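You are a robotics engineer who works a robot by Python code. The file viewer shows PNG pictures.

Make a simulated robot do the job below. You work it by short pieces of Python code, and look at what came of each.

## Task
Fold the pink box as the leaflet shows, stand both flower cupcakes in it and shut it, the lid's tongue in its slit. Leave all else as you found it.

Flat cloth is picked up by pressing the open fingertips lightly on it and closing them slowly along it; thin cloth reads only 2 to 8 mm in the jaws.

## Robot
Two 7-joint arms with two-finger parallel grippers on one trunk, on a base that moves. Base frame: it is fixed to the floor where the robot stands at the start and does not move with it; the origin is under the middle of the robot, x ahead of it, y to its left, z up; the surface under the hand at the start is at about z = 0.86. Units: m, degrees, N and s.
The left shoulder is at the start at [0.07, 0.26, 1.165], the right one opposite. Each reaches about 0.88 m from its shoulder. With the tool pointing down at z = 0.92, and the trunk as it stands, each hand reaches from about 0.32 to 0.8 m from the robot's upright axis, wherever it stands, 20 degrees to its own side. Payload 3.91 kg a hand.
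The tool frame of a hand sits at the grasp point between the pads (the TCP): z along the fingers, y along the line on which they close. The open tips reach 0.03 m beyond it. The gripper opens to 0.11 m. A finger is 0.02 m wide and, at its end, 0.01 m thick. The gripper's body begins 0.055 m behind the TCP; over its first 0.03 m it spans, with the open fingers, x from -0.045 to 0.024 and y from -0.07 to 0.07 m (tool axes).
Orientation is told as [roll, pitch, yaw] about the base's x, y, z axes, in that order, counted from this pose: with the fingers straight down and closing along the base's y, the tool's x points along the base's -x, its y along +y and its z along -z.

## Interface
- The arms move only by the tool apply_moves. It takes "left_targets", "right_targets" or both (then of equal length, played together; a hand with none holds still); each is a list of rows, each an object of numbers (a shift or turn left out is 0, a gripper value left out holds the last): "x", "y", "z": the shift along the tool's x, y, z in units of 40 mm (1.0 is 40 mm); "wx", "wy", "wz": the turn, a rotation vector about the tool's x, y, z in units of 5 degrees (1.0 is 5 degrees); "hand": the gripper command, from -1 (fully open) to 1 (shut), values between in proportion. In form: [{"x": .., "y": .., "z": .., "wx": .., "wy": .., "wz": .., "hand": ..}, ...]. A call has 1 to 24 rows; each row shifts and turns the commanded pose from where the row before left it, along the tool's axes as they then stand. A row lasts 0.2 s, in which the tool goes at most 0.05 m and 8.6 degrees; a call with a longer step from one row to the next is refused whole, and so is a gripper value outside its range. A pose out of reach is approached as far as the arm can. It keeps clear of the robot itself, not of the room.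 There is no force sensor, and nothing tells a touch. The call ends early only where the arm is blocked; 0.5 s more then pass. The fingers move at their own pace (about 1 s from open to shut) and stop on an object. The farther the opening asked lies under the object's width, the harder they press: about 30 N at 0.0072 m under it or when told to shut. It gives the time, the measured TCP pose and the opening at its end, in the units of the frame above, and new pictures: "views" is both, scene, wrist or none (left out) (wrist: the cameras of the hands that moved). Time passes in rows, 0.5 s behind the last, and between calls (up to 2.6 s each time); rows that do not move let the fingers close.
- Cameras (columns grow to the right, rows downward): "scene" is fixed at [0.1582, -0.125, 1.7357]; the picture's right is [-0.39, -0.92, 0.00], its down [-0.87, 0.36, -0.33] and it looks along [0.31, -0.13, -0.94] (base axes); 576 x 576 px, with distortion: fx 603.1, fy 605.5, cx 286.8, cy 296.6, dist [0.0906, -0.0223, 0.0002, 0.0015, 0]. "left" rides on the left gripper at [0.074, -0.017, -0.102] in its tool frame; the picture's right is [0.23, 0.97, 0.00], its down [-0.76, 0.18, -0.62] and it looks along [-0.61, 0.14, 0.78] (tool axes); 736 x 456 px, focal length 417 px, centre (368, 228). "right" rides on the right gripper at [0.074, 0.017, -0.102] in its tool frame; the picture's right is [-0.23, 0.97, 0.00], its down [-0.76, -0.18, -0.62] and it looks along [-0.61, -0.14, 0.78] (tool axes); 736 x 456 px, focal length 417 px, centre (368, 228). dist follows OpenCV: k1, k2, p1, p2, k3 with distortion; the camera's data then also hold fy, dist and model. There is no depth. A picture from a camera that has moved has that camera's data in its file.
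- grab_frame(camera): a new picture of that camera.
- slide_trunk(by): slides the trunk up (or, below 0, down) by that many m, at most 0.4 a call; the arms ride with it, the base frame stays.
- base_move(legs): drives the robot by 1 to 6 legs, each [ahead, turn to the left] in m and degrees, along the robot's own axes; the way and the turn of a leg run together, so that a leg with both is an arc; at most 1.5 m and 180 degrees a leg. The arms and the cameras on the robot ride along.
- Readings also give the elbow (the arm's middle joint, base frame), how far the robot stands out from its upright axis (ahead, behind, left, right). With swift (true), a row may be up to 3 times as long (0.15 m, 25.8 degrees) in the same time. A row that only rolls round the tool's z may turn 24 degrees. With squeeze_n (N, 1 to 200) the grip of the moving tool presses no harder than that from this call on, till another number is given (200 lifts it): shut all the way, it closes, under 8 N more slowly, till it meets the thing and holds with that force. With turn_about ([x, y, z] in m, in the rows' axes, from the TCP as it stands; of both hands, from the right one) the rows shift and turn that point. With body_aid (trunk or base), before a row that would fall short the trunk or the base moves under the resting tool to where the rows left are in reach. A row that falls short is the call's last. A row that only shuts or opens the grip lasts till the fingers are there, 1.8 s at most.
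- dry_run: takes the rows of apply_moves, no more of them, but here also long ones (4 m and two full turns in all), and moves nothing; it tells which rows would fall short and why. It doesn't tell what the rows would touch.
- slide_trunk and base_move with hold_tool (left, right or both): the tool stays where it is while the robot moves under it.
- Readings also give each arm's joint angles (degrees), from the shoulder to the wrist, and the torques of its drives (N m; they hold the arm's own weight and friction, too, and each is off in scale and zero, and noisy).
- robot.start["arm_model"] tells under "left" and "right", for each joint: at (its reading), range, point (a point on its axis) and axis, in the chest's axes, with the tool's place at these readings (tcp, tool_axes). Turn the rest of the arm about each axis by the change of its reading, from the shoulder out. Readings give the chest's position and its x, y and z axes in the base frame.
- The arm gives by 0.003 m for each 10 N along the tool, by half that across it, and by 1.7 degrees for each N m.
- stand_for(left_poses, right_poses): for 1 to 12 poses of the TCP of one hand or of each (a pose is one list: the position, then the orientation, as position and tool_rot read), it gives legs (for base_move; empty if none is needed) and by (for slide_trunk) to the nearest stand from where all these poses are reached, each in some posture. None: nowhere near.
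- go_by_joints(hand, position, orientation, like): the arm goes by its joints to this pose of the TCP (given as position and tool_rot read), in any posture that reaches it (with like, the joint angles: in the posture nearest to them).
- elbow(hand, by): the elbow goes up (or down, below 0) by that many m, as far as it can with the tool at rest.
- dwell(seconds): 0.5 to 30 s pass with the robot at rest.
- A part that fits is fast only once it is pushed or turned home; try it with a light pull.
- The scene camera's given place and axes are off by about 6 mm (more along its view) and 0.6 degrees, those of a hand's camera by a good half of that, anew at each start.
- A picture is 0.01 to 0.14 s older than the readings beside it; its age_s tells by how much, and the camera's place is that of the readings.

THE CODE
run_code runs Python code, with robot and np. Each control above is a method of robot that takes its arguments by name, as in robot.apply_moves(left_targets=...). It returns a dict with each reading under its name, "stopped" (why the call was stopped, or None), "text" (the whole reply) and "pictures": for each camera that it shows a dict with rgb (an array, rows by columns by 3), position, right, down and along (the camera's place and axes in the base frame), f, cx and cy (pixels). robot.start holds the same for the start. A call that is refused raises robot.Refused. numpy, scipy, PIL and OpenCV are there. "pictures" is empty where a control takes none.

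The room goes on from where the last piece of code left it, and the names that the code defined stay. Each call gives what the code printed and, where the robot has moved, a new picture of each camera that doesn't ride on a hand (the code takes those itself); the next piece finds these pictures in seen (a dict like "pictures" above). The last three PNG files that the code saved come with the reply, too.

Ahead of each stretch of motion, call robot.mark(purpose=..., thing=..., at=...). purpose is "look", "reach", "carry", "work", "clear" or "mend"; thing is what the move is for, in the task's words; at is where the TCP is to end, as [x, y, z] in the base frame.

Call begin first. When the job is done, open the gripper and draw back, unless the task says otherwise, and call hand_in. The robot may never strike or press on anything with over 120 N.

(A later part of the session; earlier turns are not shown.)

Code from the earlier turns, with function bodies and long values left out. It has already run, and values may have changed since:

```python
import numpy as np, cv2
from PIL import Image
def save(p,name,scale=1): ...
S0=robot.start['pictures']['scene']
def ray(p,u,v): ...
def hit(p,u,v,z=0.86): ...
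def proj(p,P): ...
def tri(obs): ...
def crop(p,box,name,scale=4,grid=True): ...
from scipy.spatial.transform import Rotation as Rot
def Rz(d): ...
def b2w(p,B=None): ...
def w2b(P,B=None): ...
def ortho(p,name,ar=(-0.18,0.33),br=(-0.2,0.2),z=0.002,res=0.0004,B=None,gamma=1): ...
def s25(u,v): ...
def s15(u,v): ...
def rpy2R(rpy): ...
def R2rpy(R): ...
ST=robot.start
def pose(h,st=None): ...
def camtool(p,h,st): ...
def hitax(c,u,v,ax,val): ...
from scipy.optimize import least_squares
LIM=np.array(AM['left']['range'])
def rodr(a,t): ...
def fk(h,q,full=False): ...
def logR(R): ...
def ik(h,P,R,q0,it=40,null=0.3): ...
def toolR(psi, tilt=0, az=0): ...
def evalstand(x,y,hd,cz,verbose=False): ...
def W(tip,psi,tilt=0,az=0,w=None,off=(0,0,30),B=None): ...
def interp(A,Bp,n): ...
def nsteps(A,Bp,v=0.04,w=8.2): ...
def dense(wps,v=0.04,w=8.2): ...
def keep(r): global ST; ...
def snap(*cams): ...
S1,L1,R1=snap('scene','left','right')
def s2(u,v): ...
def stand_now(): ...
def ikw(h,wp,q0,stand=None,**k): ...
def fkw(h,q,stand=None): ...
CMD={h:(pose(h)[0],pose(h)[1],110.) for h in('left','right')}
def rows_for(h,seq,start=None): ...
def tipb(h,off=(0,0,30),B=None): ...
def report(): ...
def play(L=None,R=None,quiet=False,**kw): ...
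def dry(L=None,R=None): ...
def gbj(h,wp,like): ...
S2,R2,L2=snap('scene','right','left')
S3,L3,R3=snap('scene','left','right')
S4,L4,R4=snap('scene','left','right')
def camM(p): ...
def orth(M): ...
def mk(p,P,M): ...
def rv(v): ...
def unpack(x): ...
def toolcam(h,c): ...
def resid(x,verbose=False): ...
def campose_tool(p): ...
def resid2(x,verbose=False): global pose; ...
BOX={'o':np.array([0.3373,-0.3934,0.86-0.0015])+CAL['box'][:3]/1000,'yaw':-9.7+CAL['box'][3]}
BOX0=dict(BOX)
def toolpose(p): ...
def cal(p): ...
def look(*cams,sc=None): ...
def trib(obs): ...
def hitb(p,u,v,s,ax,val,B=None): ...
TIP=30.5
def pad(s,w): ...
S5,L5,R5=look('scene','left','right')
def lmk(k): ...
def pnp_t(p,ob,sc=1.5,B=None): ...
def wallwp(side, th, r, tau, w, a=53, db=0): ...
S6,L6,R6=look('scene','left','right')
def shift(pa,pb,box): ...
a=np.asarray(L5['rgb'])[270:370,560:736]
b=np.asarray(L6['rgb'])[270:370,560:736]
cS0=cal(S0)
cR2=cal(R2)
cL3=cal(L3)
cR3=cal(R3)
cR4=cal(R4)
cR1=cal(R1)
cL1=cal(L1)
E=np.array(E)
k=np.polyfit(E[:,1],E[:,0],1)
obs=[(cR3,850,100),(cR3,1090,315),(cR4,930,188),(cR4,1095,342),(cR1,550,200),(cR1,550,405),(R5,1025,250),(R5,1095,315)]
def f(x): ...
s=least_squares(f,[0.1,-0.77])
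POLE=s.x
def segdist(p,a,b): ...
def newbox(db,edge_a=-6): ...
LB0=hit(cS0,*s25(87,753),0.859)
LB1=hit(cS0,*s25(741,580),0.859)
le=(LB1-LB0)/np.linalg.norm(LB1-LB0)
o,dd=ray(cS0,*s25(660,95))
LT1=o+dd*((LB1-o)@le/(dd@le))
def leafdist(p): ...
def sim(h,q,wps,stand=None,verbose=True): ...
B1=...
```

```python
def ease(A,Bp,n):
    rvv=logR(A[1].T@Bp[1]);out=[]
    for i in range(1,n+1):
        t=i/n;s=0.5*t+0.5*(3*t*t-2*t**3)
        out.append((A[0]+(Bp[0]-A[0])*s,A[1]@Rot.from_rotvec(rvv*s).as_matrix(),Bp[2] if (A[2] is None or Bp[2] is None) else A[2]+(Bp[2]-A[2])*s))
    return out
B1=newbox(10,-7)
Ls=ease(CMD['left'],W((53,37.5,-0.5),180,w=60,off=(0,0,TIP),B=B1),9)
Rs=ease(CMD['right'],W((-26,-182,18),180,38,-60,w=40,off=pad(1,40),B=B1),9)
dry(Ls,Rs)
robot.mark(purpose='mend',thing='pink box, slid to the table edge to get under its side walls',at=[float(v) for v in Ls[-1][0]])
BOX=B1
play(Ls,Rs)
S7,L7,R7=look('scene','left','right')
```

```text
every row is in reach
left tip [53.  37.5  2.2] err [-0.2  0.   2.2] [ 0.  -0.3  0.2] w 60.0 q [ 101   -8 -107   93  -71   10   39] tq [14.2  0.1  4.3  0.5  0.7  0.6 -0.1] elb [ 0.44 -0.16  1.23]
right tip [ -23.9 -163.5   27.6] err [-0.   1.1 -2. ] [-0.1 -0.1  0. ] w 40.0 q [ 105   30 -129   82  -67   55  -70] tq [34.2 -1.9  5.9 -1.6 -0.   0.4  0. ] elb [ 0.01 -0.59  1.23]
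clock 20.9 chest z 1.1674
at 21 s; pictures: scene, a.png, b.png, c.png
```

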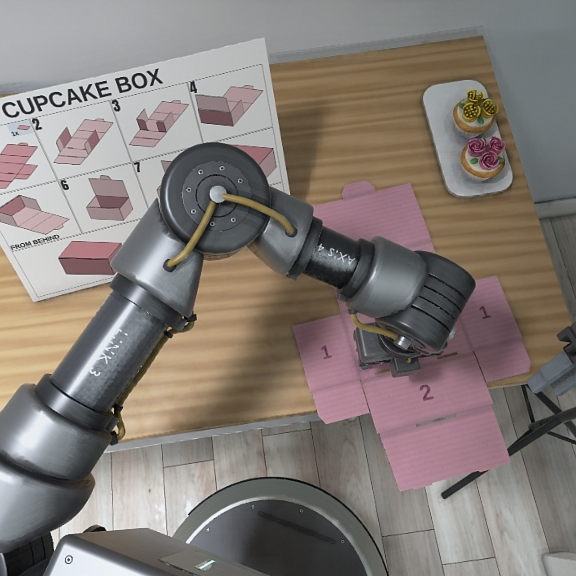

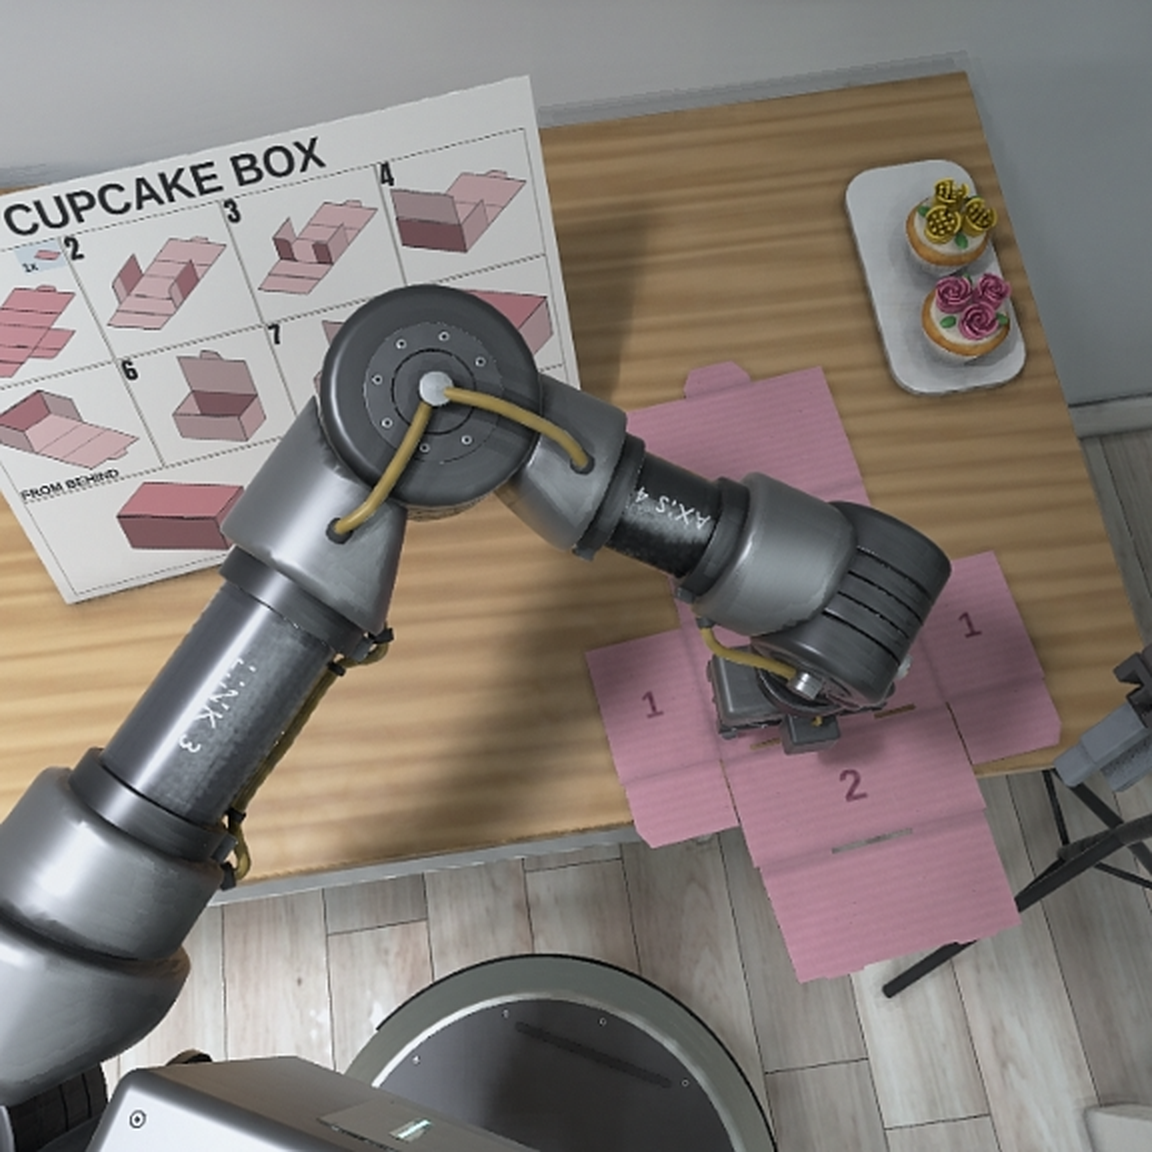

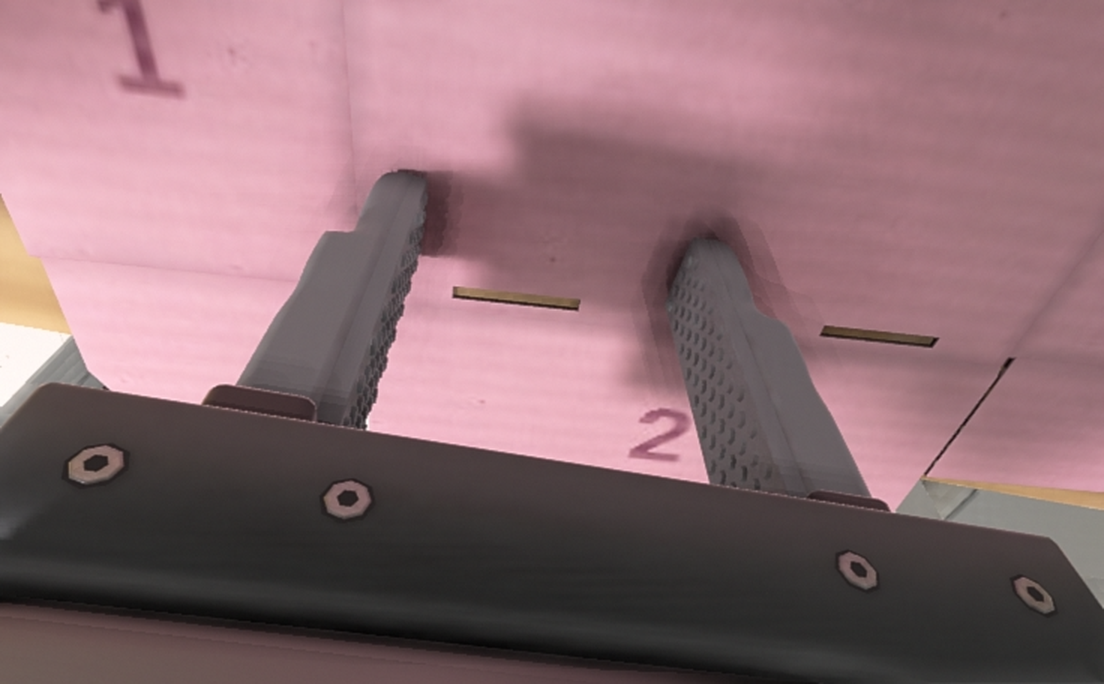

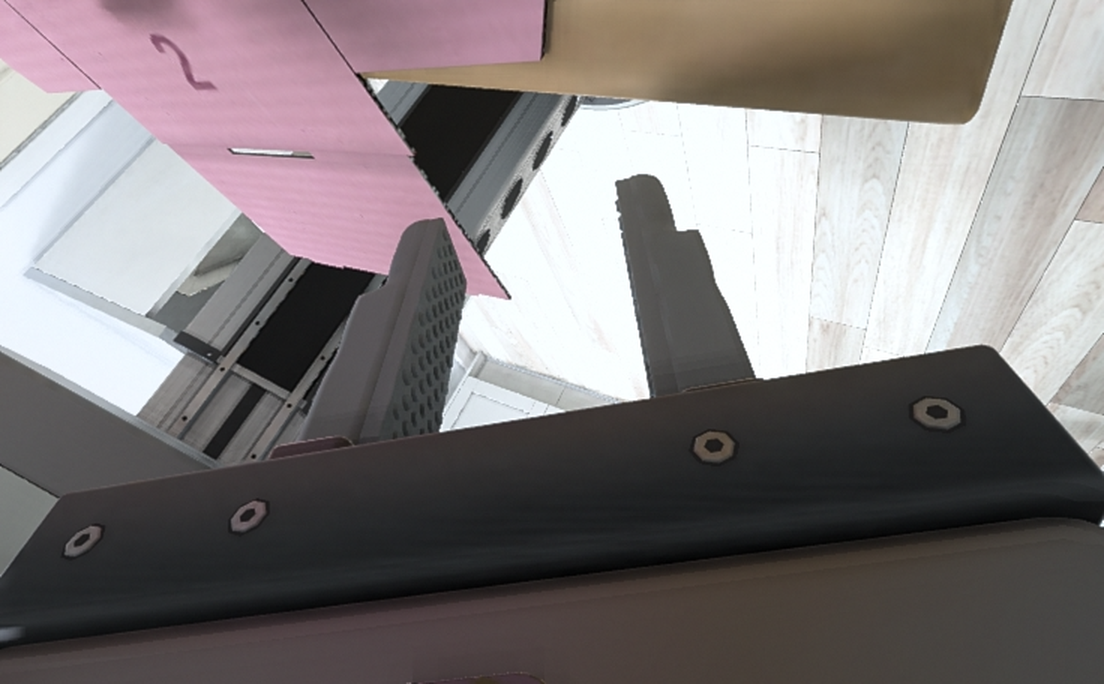

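```python
def fitbox(views,B=None):
    B=B or BOX
    def f(x):
        Bn={'o':B['o']+np.r_[x[:2]/1000,0],'yaw':B['yaw']+x[2]};out=[]
        for i,(p,sc,ob) in enumerate(views):
            t=x[3+3*i:6+3*i];X=b2w(np.array([lmk(k) if isinstance(k,str) else k for k in ob])/1000,Bn)
            out+=list((proj(dict(p,position=p['position']+t/1000),X)-((np.array(list(ob.values()))+.5)/sc-.5)).ravel()/0.7)+list(t/(0.3 if p['cam']=='scene' else 0.8))
        return out
    s=least_squares(f,np.zeros(3+3*len(views)),loss='soft_l1');x=s.x
    Bn={'o':B['o']+np.r_[x[:2]/1000,0],'yaw':B['yaw']+x[2]}
    print('shift in old frame',np.round(w2b(Bn['o'],B)*1000,1),'dyaw %.2f'%x[2],'rms %.2f'%np.std(s.fun),Bn,np.round(x[3:],1))
    return Bn
B2=fitbox([(S7,2,dict(wallBL=(586,651),earFL=(651,848),earOL=(637,833),wallBR=(992,550),earOR=(1060,724),earFR=(1057,743),earIR=(973,764),lidR=(821,367),slotOR=(915,707),slotIR=(875,717))),(L7,1.5,dict(slotOL=(453,292),slotIL=(580,305),slotIR=(822,331),slotOR=(937,342),notchR=(1011,358),wallFL=(28,254)))])
print('left tip in blank',tipb('left',B=B2))
EDGE=[b2w(np.array([np.polyval(k,bb),bb,0])/1000,BOX0) for bb in(-200,200)]
print('edge in blank',w2b(EDGE,B2)*1000)
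print('front flap',trib([(S7,801,981,2),(R7,285,254,1.5)]),trib([(S7,1019,923,2),(R7,510,298,1.5)]))
```

```text
shift in old frame [36.9 -4.4  0. ] dyaw 6.23 rms 0.79 {'o': array([ 0.2767, -0.3738,  0.8589]), 'yaw': np.float64(-8.382666504697161)} [-0.  -0.   0.   0.   0.3 -1. ]
left tip in blank [20.5564 39.9012  2.1672]
edge in blank [[ -66.0428 -200.8889    0.    ]
 [ -22.4694  198.1018    0.    ]]
front flap (array([-129. ,   58.1,    2.7]), [array([-1. , -1.1]), array([1.8, 1.5])]) (array([-112.8, -101.3,    0.2]), [array([0.1, 0.1]), array([-0.2, -0.2])])
at 21 s; pictures: none, as the robot has not moved
```

```python
def path(start,*segs):
    out=[];A=start
    for wp,n in segs:
        n=max(n,nsteps(A,wp,0.048,8.4));out+=interp(A,wp,n);A=wp
    return out
def smooth(start,seq,it=1,keep=()):
    pts=[start]+list(seq)
    for _ in range(it):
        new=[pts[0]]
        for i in range(1,len(pts)-1):
            if i-1 in keep: new.append(pts[i]);continue
            P=(pts[i-1][0]+2*pts[i][0]+pts[i+1][0])/4;R=orth(pts[i-1][1]+2*pts[i][1]+pts[i+1][1]);new.append((P,R,pts[i][2]))
        pts=new+[pts[-1]]
    return pts[1:]
BOX=B2
T=(0,0,TIP)
up=(CMD['left'][0]+[0,0,0.015],CMD['left'][1],60)
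Ls=path(CMD['left'],(up,1),(W((-5,120,35),180,20,50,w=48,off=pad(-1,48),B=B1),4),(W((-26,179,18),180,38,60,w=40,off=pad(-1,40),B=B1),4))
Ls=smooth(CMD['left'],Ls,keep=(0,))
Rs=path(CMD['right'],(W((30,-90,35),180,12,-60,w=55,off=T),6),(W((85,-38,8),180,w=60,off=T),4),(W((85,-38,-1.5),180,w=60,off=T),2))
Rs=smooth(CMD['right'],Rs,keep=(9,10))
Bt={'o':b2w([-0.038,0,0]),'yaw':BOX['yaw']-7}
Rs+=ease(Rs[-1],W((85,-38,-1.5),180,w=60,off=T,B=Bt),6)
Ls+=[Ls[-1]]*(len(Rs)-len(Ls))
dry(Ls,Rs)
robot.mark(purpose='reach',thing='left ear of the box, base held and slid to the edge',at=[float(v) for v in Ls[-1][0]])
play(Ls,Rs)
S8,L8,R8=look('scene','left','right')
```

```text
every row is in reach
left tip [-43.4 169.8  27.3] err [-1.1 -1.8 -2.3] [ 0.1 -0.   0.3] w 40.2 q [ 85  31 -96 141 -50 -18  39] tq [16.2  0.2  6.3  0.8  1.1 -0.2 -0.1] elb [0.59 0.04 1.13]
right tip [ 43.9 -46.2   3.1] err [2.  1.8 4.1] [ 0.2 -0.3  0.1] w 59.8 q [ 105   12 -117   98  -64   11  -32] tq [26.3  1.2  3.3 -0.2 -0.7  0.2  0. ] elb [ 0.11 -0.52  1.25]
clock 25.7 chest z 1.1646
at 26 s; pictures: scene, a.png, b.png, c.png
```

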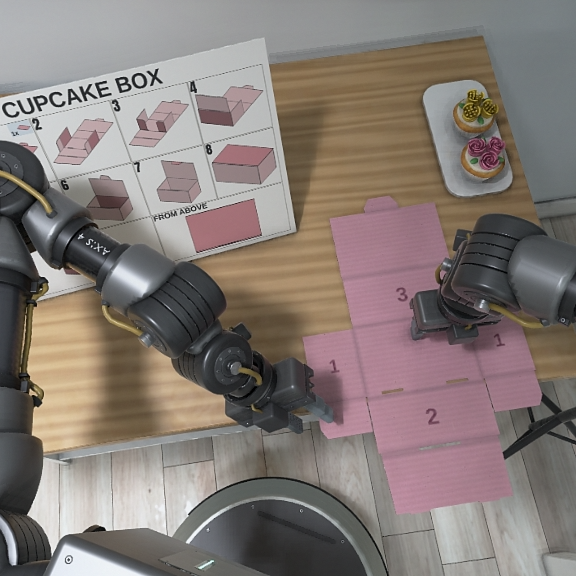

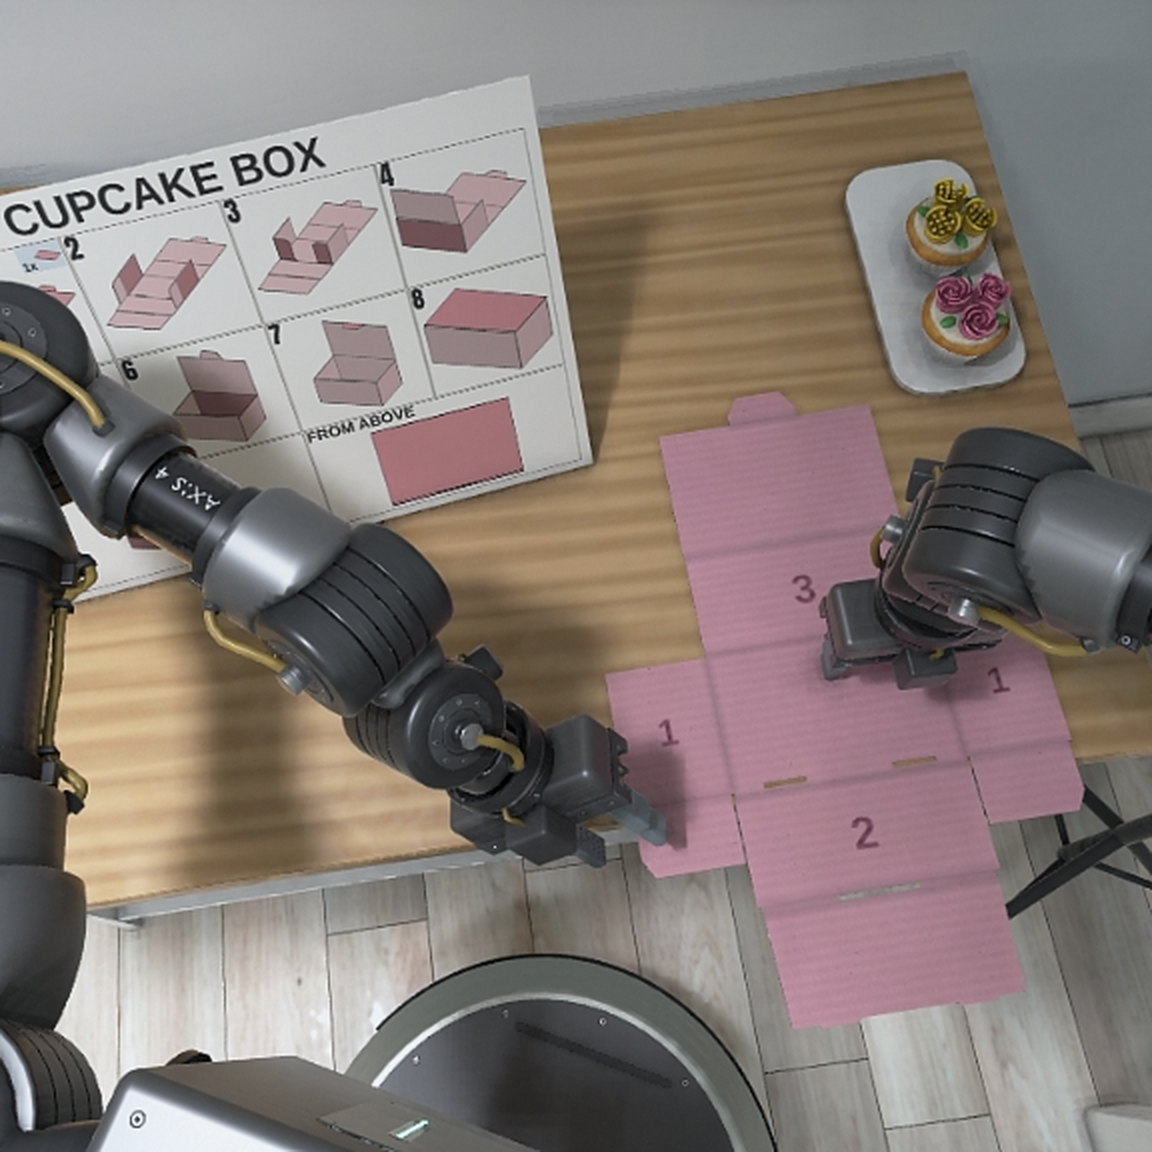

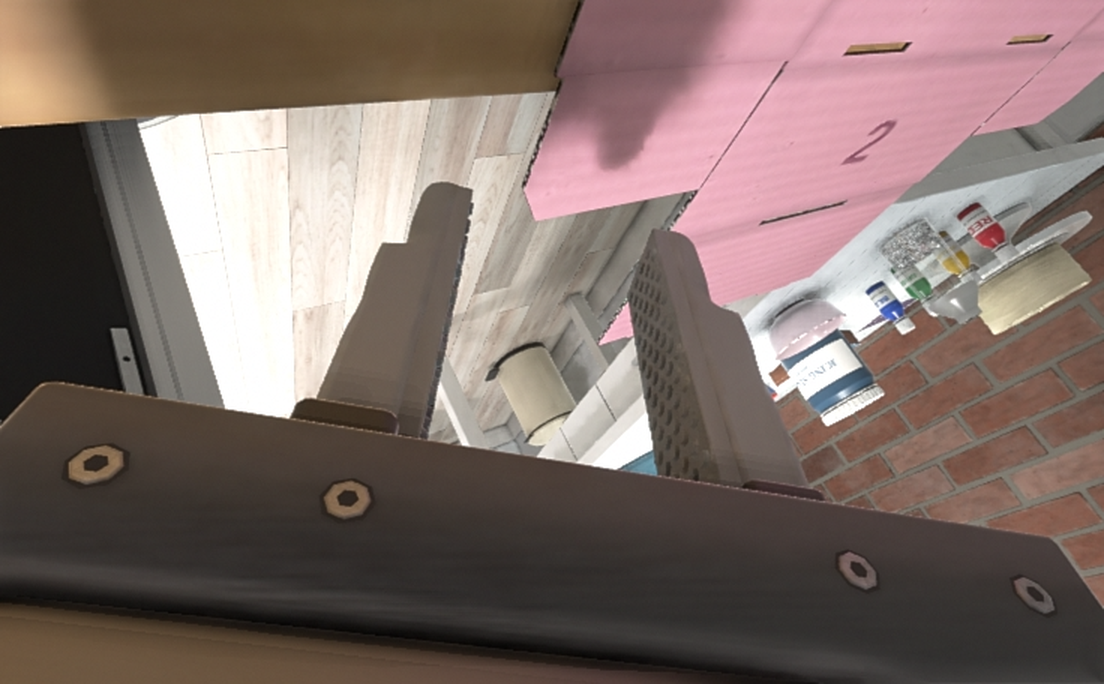

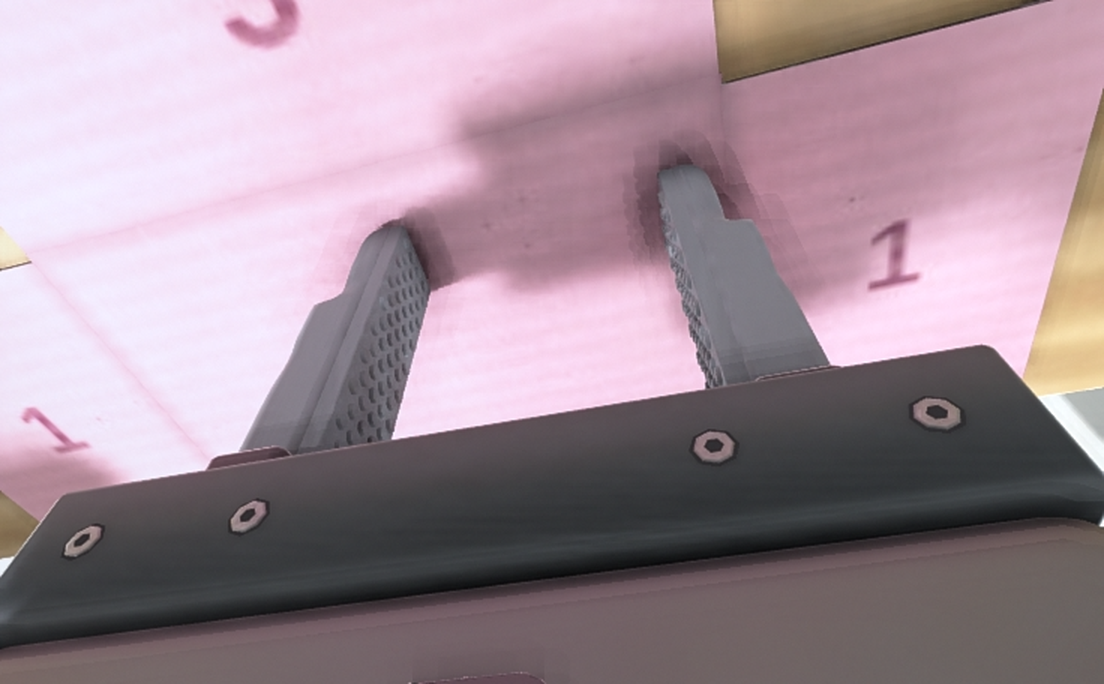

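```python
BOX=fitbox([(S8,2,dict(wallBL=(606,674),earFL=(657,878),earIL=(744,863),earOR=(1083,793),earFR=(1078,810),earIR=(990,823),lidR=(869,405),lidL=(660,436),slotOR=(937,760),slotIR=(893,765),slotOL=(765,784),slotIL=(806,778),backL=(707,658))),(L8,1.5,dict(slotOL=(846,51),slotIL=(910,45),slotIR=(1008,42),slotOR=(1051,37),notchL=(786,62),wallFL=(558,77),earFL=(536,221),earOL=(525,189),earIL=(696,190))),(R8,1.5,dict(backR=(722,83),backL=(30,262)))],Bt)
print('edge in blank',w2b(EDGE)*1000)
print('L pad',tipb('left',pad(-1,40)),'R',tipb('right'))
print('leaf dist',leafdist(np.array(ST['left_elbow'])))
print('table edge by L8',hitb(L8,553,92,1.5,2,0),hitb(L8,300,108,1.5,2,0))
q=ST['left_joint angles']
sim('left',q,[CMD['left'],W((-24,172,-12),180,38,60,off=pad(-1,40)),W((-24,156,-12),180,38,60,off=pad(-1,40)),W((-22,145,25),180,35,65,off=pad(-1,40)),W((20,110,60),180,30,80,off=pad(-1,30)),W((30,60,60),180,30,90,off=pad(-1,20))])
```

```text
shift in old frame [ 3.  -0.5  0. ] dyaw 1.84 rms 0.94 {'o': array([ 0.2419, -0.3695,  0.8589]), 'yaw': np.float64(-13.540770493524924)} [-0.  -0.  -0.   0.6  0.9 -0.6 -0.3 -0.5 -1.4]
edge in blank [[ -12.8674 -202.0417    0.    ]
 [  -5.3414  199.2508    0.    ]]
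L pad [-25.4833 186.6287  15.7305] R [ 82.7123 -38.1148   3.0674]
leaf dist 0.1428157165892297
table edge by L8 [ -4.8 160.8   0. ] [ -3.8 217.2   0. ]
left 0 err 0.000 margin 7 pole 0.66 leaf 0.13 [ 81  30 -97 137 -49 -21  34] elb [0.59 0.04 1.1 ] wrist(robot) [0.34 0.15 1.03]
left 1 err 0.000 margin 9 pole 0.65 leaf 0.13 [ 81  27 -96 134 -49 -20  34] elb [0.58 0.02 1.1 ] wrist(robot) [0.35 0.13 1.03]
left 2 err 0.000 margin 7 pole 0.63 leaf 0.16 [ 89  22 -95 137 -54 -20  46] elb [ 0.57 -0.01  1.16] wrist(robot) [0.34 0.12 1.08]
left 3 err 0.000 margin 9 pole 0.60 leaf 0.18 [ 99  16 -95 131 -60 -16  51] elb [ 0.55 -0.04  1.22] wrist(robot) [0.36 0.09 1.12]
left 4 err 0.000 margin 16 pole 0.56 leaf 0.22 [100   9 -97 124 -61 -19  51] elb [ 0.52 -0.08  1.23] wrist(robot) [0.38 0.04 1.12]
at 26 s; pictures: none, as the robot has not moved
```

```python
def edgewp(side,th,tau,az,s,dl,w,a):
    R=toolR(180,tau,az*side);n=side*R[:,1]   # outer pad's normal, box frame
    E=np.array([a,side*(86.5+74.9*np.cos(np.radians(th))),0.3+74.9*np.sin(np.radians(th))])+dl*n
    return W(E,180,tau,az*side,w=w,off=(0,-side*w/2,TIP-s))
def facewp(side,th,r,tau,w,a,az=90):
    t=np.radians(th)
    return W((a,side*(86.5+r*np.cos(t)+1.2*np.sin(t)),1+r*np.sin(t)-1.2*np.cos(t)),180,tau,az*side,w=w,off=(0,-side*w/2,TIP))
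def lift_rows(side):
    out=[edgewp(side,0,38,60,2,-14,40,-22),edgewp(side,0,38,60,13,-7,40,-22),edgewp(side,0,38,60,14,-0.5,40,-22)]
    for th,tau,az,s,dl,a in [(5,38,60,14,1.2,-22),(12,38,62,14,1.5,-21),(20,37,64,14,1.5,-19),(29,36,67,15,1.5,-17),(39,35,70,15,1,-15),(50,33,74,15,0.5,-14)]:
        out.append(edgewp(side,th,tau,az,s,dl,40,a))
    return out
Ls=lift_rows(1)
for wp in Ls: print(np.round(w2b(wp[0]+wp[1]@np.array(pad(-1,38))/1000)*1000,1))
dry(Ls)
robot.mark(purpose='work',thing='left side wall of the box',at=[float(v) for v in Ls[-1][0]])
play(Ls)
S9,L9,R9=look('scene','left','right')
```

```text
[-23.9 172.1  -8.7]
[-26.6 160.4 -13.7]
[-26.4 154.4 -11. ]
[-26.2 152.6  -3.6]
[-24.9 150.9   5.7]
[-22.6 148.1  15.5]
[-20.3 142.6  25.3]
[-17.9 135.8  35.7]
[-16.2 126.4  45.4]
every row is in reach
left tip [-16.6 107.4  54. ] err [-1.4 -2.1 -2.2] [-0.1 -0.   0.2] w 39.8 q [ 95  16 -96 137 -58 -22  54] tq [17.8  0.1  6.6 -0.4  0.6 -0.6 -0. ] elb [ 0.55 -0.05  1.2 ]
right tip [ 82.2 -39.6   3.3] err [1.3 0.5 4.3] [ 0.1 -0.2  0.1] w 59.8 q [ 105   12 -117   98  -65   11  -32] tq [25.8  0.7  4.4 -0.3  0.   0.2  0. ] elb [ 0.11 -0.53  1.25]
clock 28.0 chest z 1.1649
at 28 s; pictures: scene, a.png, b.png, c.png
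```

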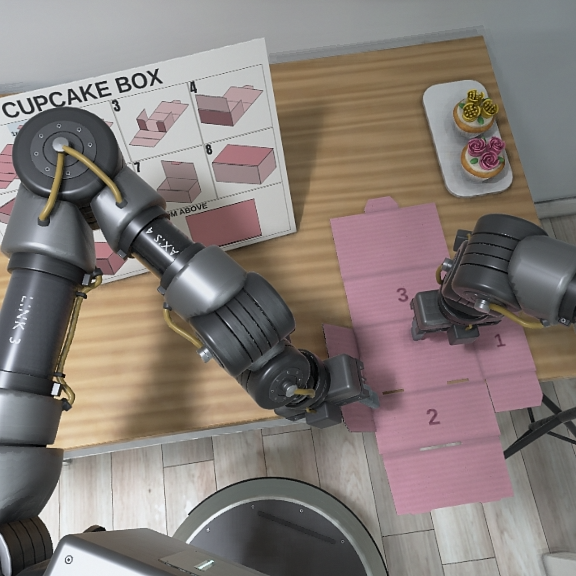

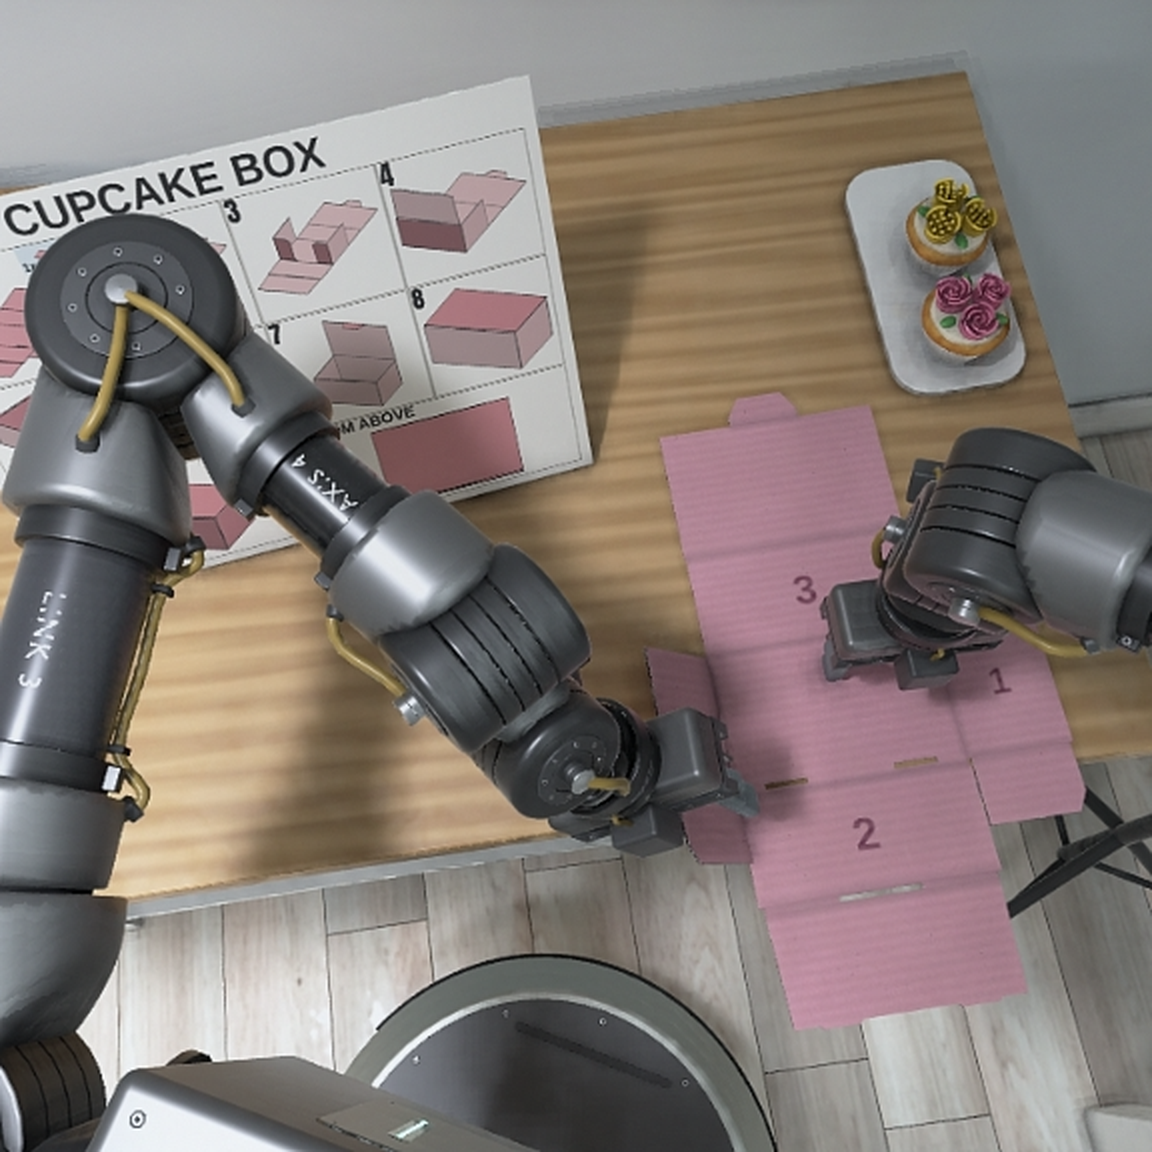

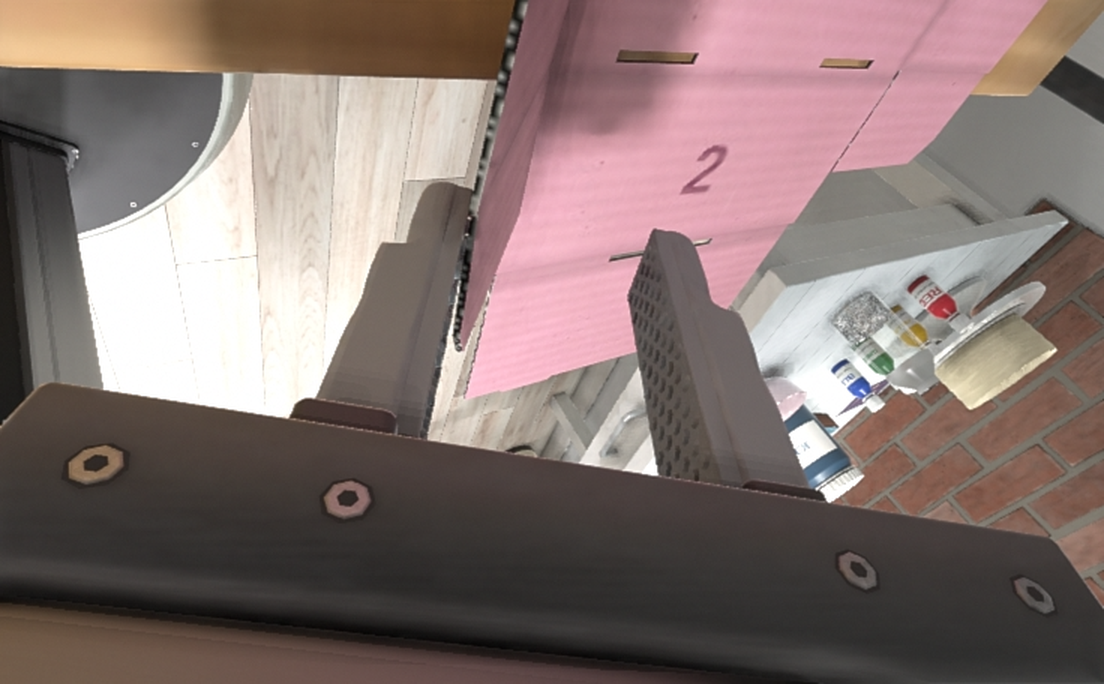

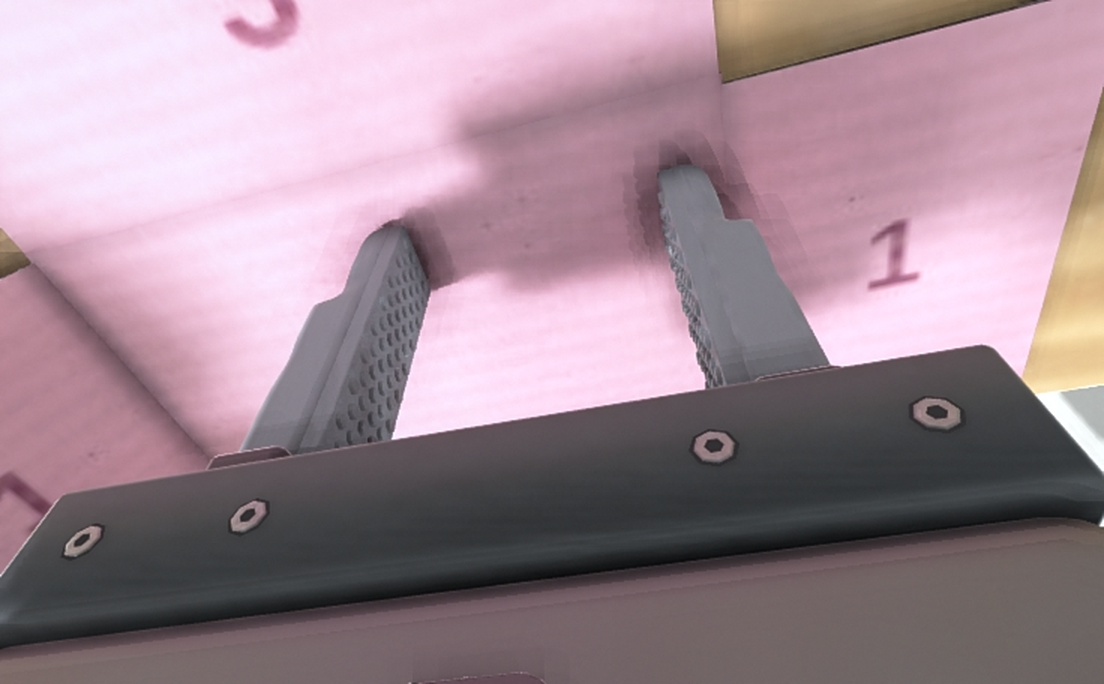

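```python
def over_rows(side,thmax):
    ths=np.linspace(50,thmax,6)[1:]
    return [facewp(side,th,60,tau,w,a,az) for th,tau,w,a,az in zip(ths,[31,29,27,26,25],[40,38,36,34,32],[-13,-11,-8,-5,-3],[78,82,86,90,90])]
Ls=over_rows(1,110)
robot.mark(purpose='work',thing='left side wall of the box',at=[float(v) for v in Ls[-1][0]])
play(Ls)
S10,L10,R10=look('scene','left','right')
```

```text
left tip [-3.8 51.8 64.5] err [-0.8 -1.1 -0.5] [0.1 0.2 0.2] w 31.7 q [103   2 -98 123 -64 -15  59] tq [18.2  2.2  6.6 -1.6  0.3 -0.5 -0. ] elb [ 0.49 -0.11  1.25]
right tip [ 82.2 -39.5   3.3] err [1.3 0.6 4.3] [ 0.1 -0.2 -0.1] w 59.8 q [ 105   12 -117   98  -65   11  -31] tq [26.3  1.3  4.  -0.  -0.1  0.2 -0.2] elb [ 0.11 -0.52  1.25]
clock 29.5 chest z 1.1679
at 29 s; pictures: scene, a.png, b.png, c.png
```

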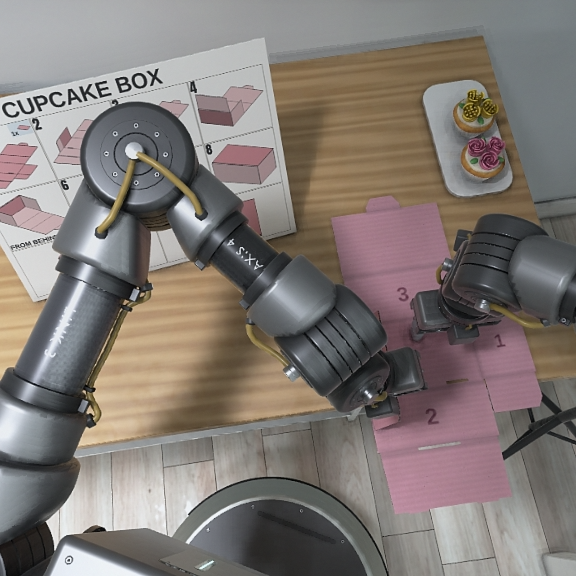

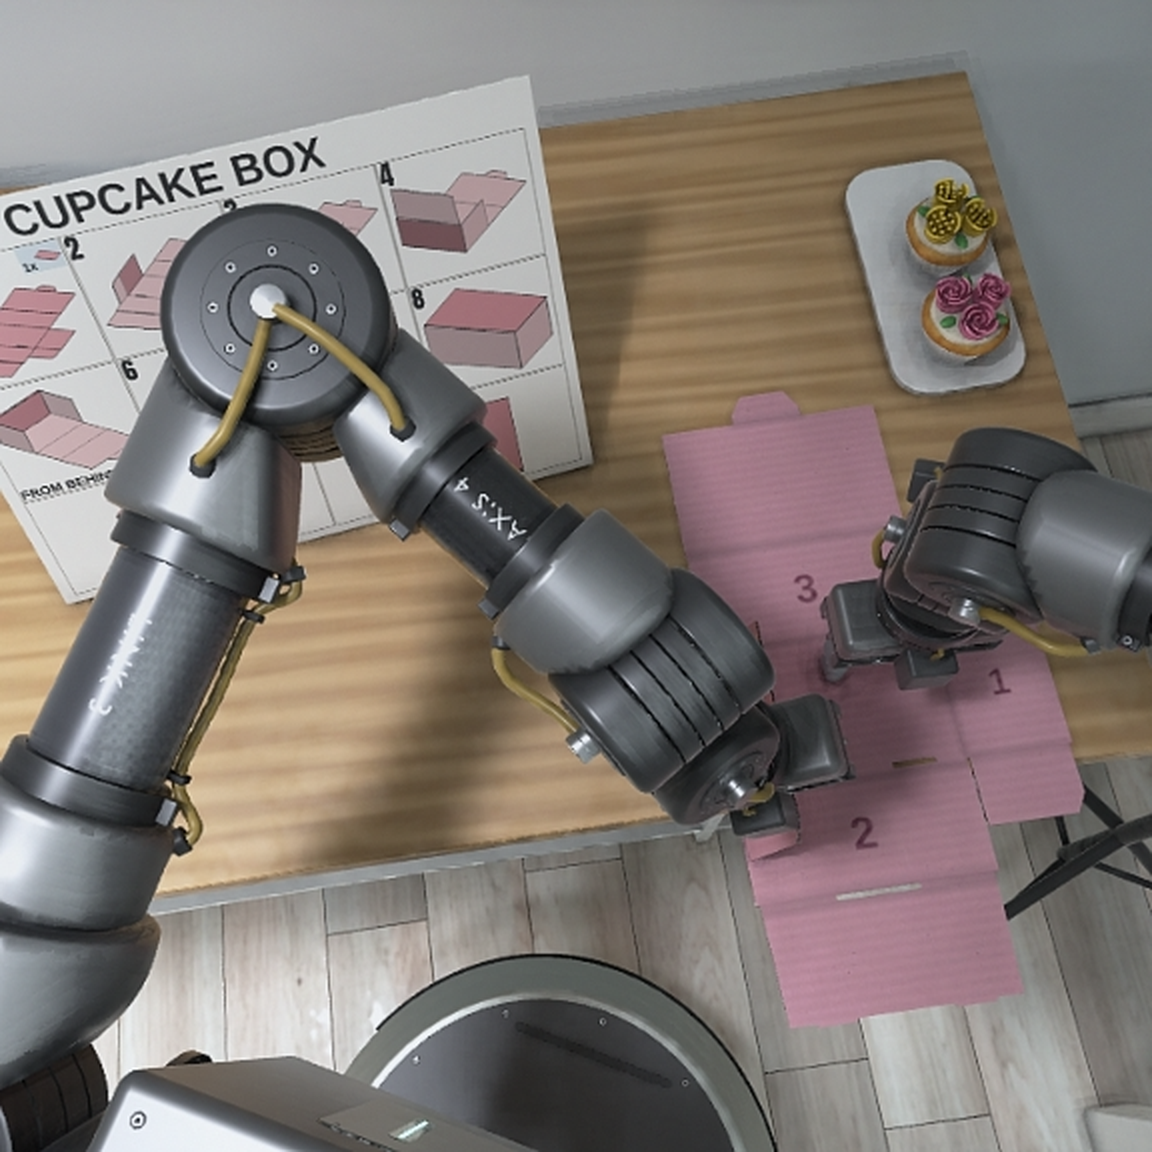

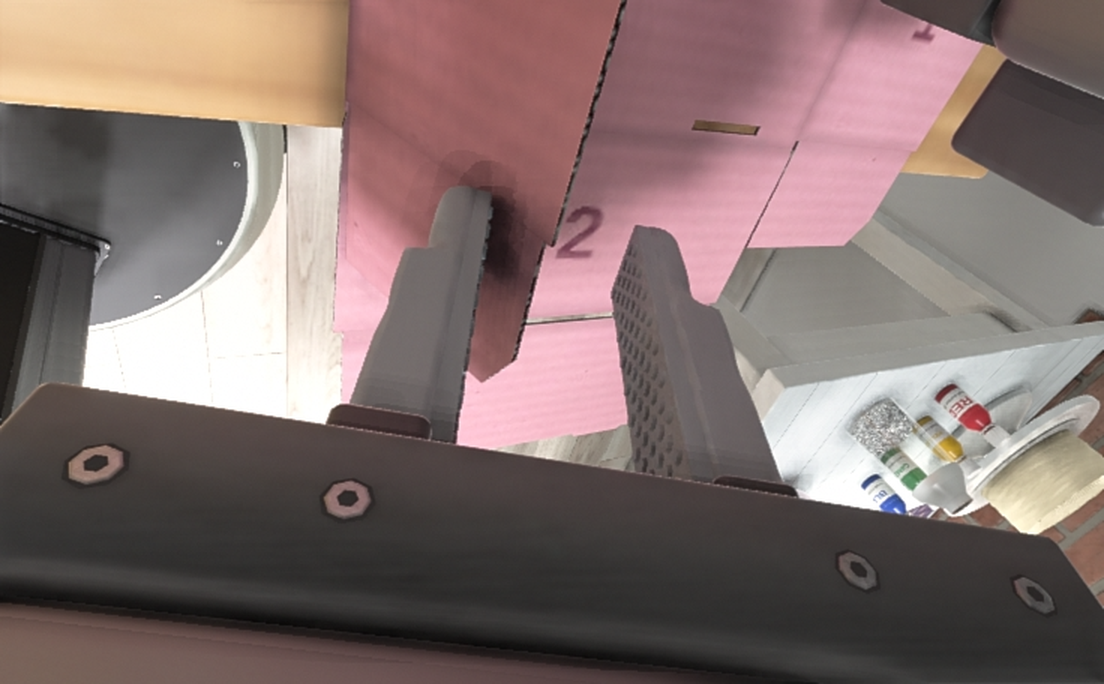

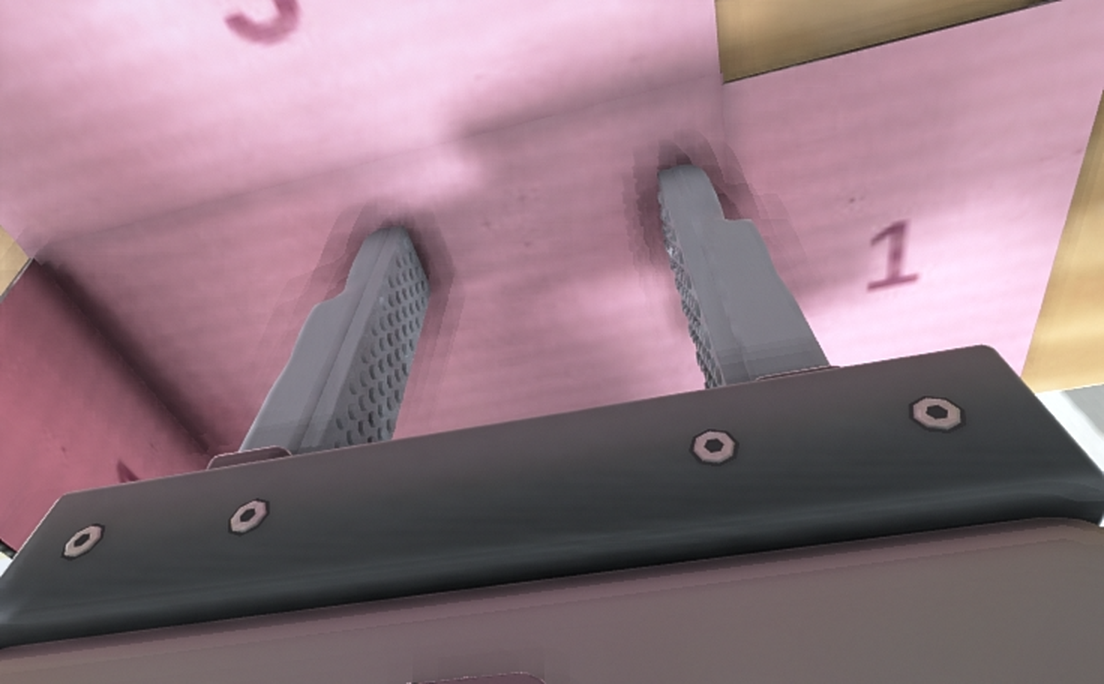

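```python
BOX=fitbox([(S10,2,dict(earOR=(1083,793),earFR=(1077,810),earIR=(988,823),lidR=(874,404),lidL=(664,435),slotOR=(936,760),slotIR=(893,765))),(L10,1.5,dict(slotIR=(693,125),slotOR=(759,131),notchR=(796,142),earFR=(846,246))),(R10,1.5,dict(backR=(724,83)))])
def onarc(p,u,v,sc,side,r=77.2):
    # angle of a side wall from a pixel on its top edge
    o,dd=ray(p,(u+.5)/sc-.5,(v+.5)/sc-.5);o=w2b(o)*1000;dd=dd@Rz(BOX['yaw'])
    oc=o[1:]-[side*86.5,0.9];D=dd[1:];A=D@D;Bq=oc@D;C=oc@oc-r*r;disc=Bq*Bq-A*C
    out=[]
    for t in ((-Bq-np.sqrt(max(disc,0)))/A,(-Bq+np.sqrt(max(disc,0)))/A):
        X=o+t*dd;out.append((round(float(np.degrees(np.arctan2(X[2]-0.9,side*X[1]-86.5))),1),np.round(X,1)))
    return out
print(onarc(L10,622,3,1.5,1)[0],onarc(L10,553,244,1.5,1)[0])
def earwp(side,a,b,z,tau,az,w,psi=180): return W((a,side*b,z),psi,tau,az*side,w=w,off=(9.5,-side*w/2,TIP))
Ls=path(CMD['left'],(earwp(1,-10,88,48,24,95,32),2),(earwp(1,-30,102,22,22,105,30),2))
robot.mark(purpose='reach',thing='left ear of the box',at=[float(v) for v in Ls[-1][0]])
play(Ls)
S11,L11,R11=look('scene','left','right')
```

```text
shift in old frame [0.2 0.3 0. ] dyaw -0.62 rms 1.00 {'o': array([ 0.2422, -0.3693,  0.8589]), 'yaw': np.float64(-14.16514865565073)} [-0.1  0.  -0.   0.3  0.1 -1.   1.  -0.3 -0.2]
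(113.3, array([48.3, 56. , 71.8])) (113.6, array([-0.3, 55.6, 71.6]))
left tip [-40.1  86.5  26.1] err [-0.5 -1.4 -0.9] [-0.3 -0.2 -0. ] w 29.9 q [ 103   -8 -103  131  -70  -22   75] tq [16.4  2.8  6.1 -0.8 -0.1 -0.3 -0.2] elb [ 0.44 -0.16  1.25]
right tip [ 82.4 -38.9   3.3] err [1.3 0.6 4.3] [ 0.1 -0.2 -0. ] w 59.8 q [ 105   12 -117   98  -65   11  -31] tq [26.7  1.   4.1 -0.1 -0.1  0.2 -0.1] elb [ 0.11 -0.52  1.25]
clock 30.8 chest z 1.1678
at 31 s; pictures: scene, a.png, b.png, c.png
```

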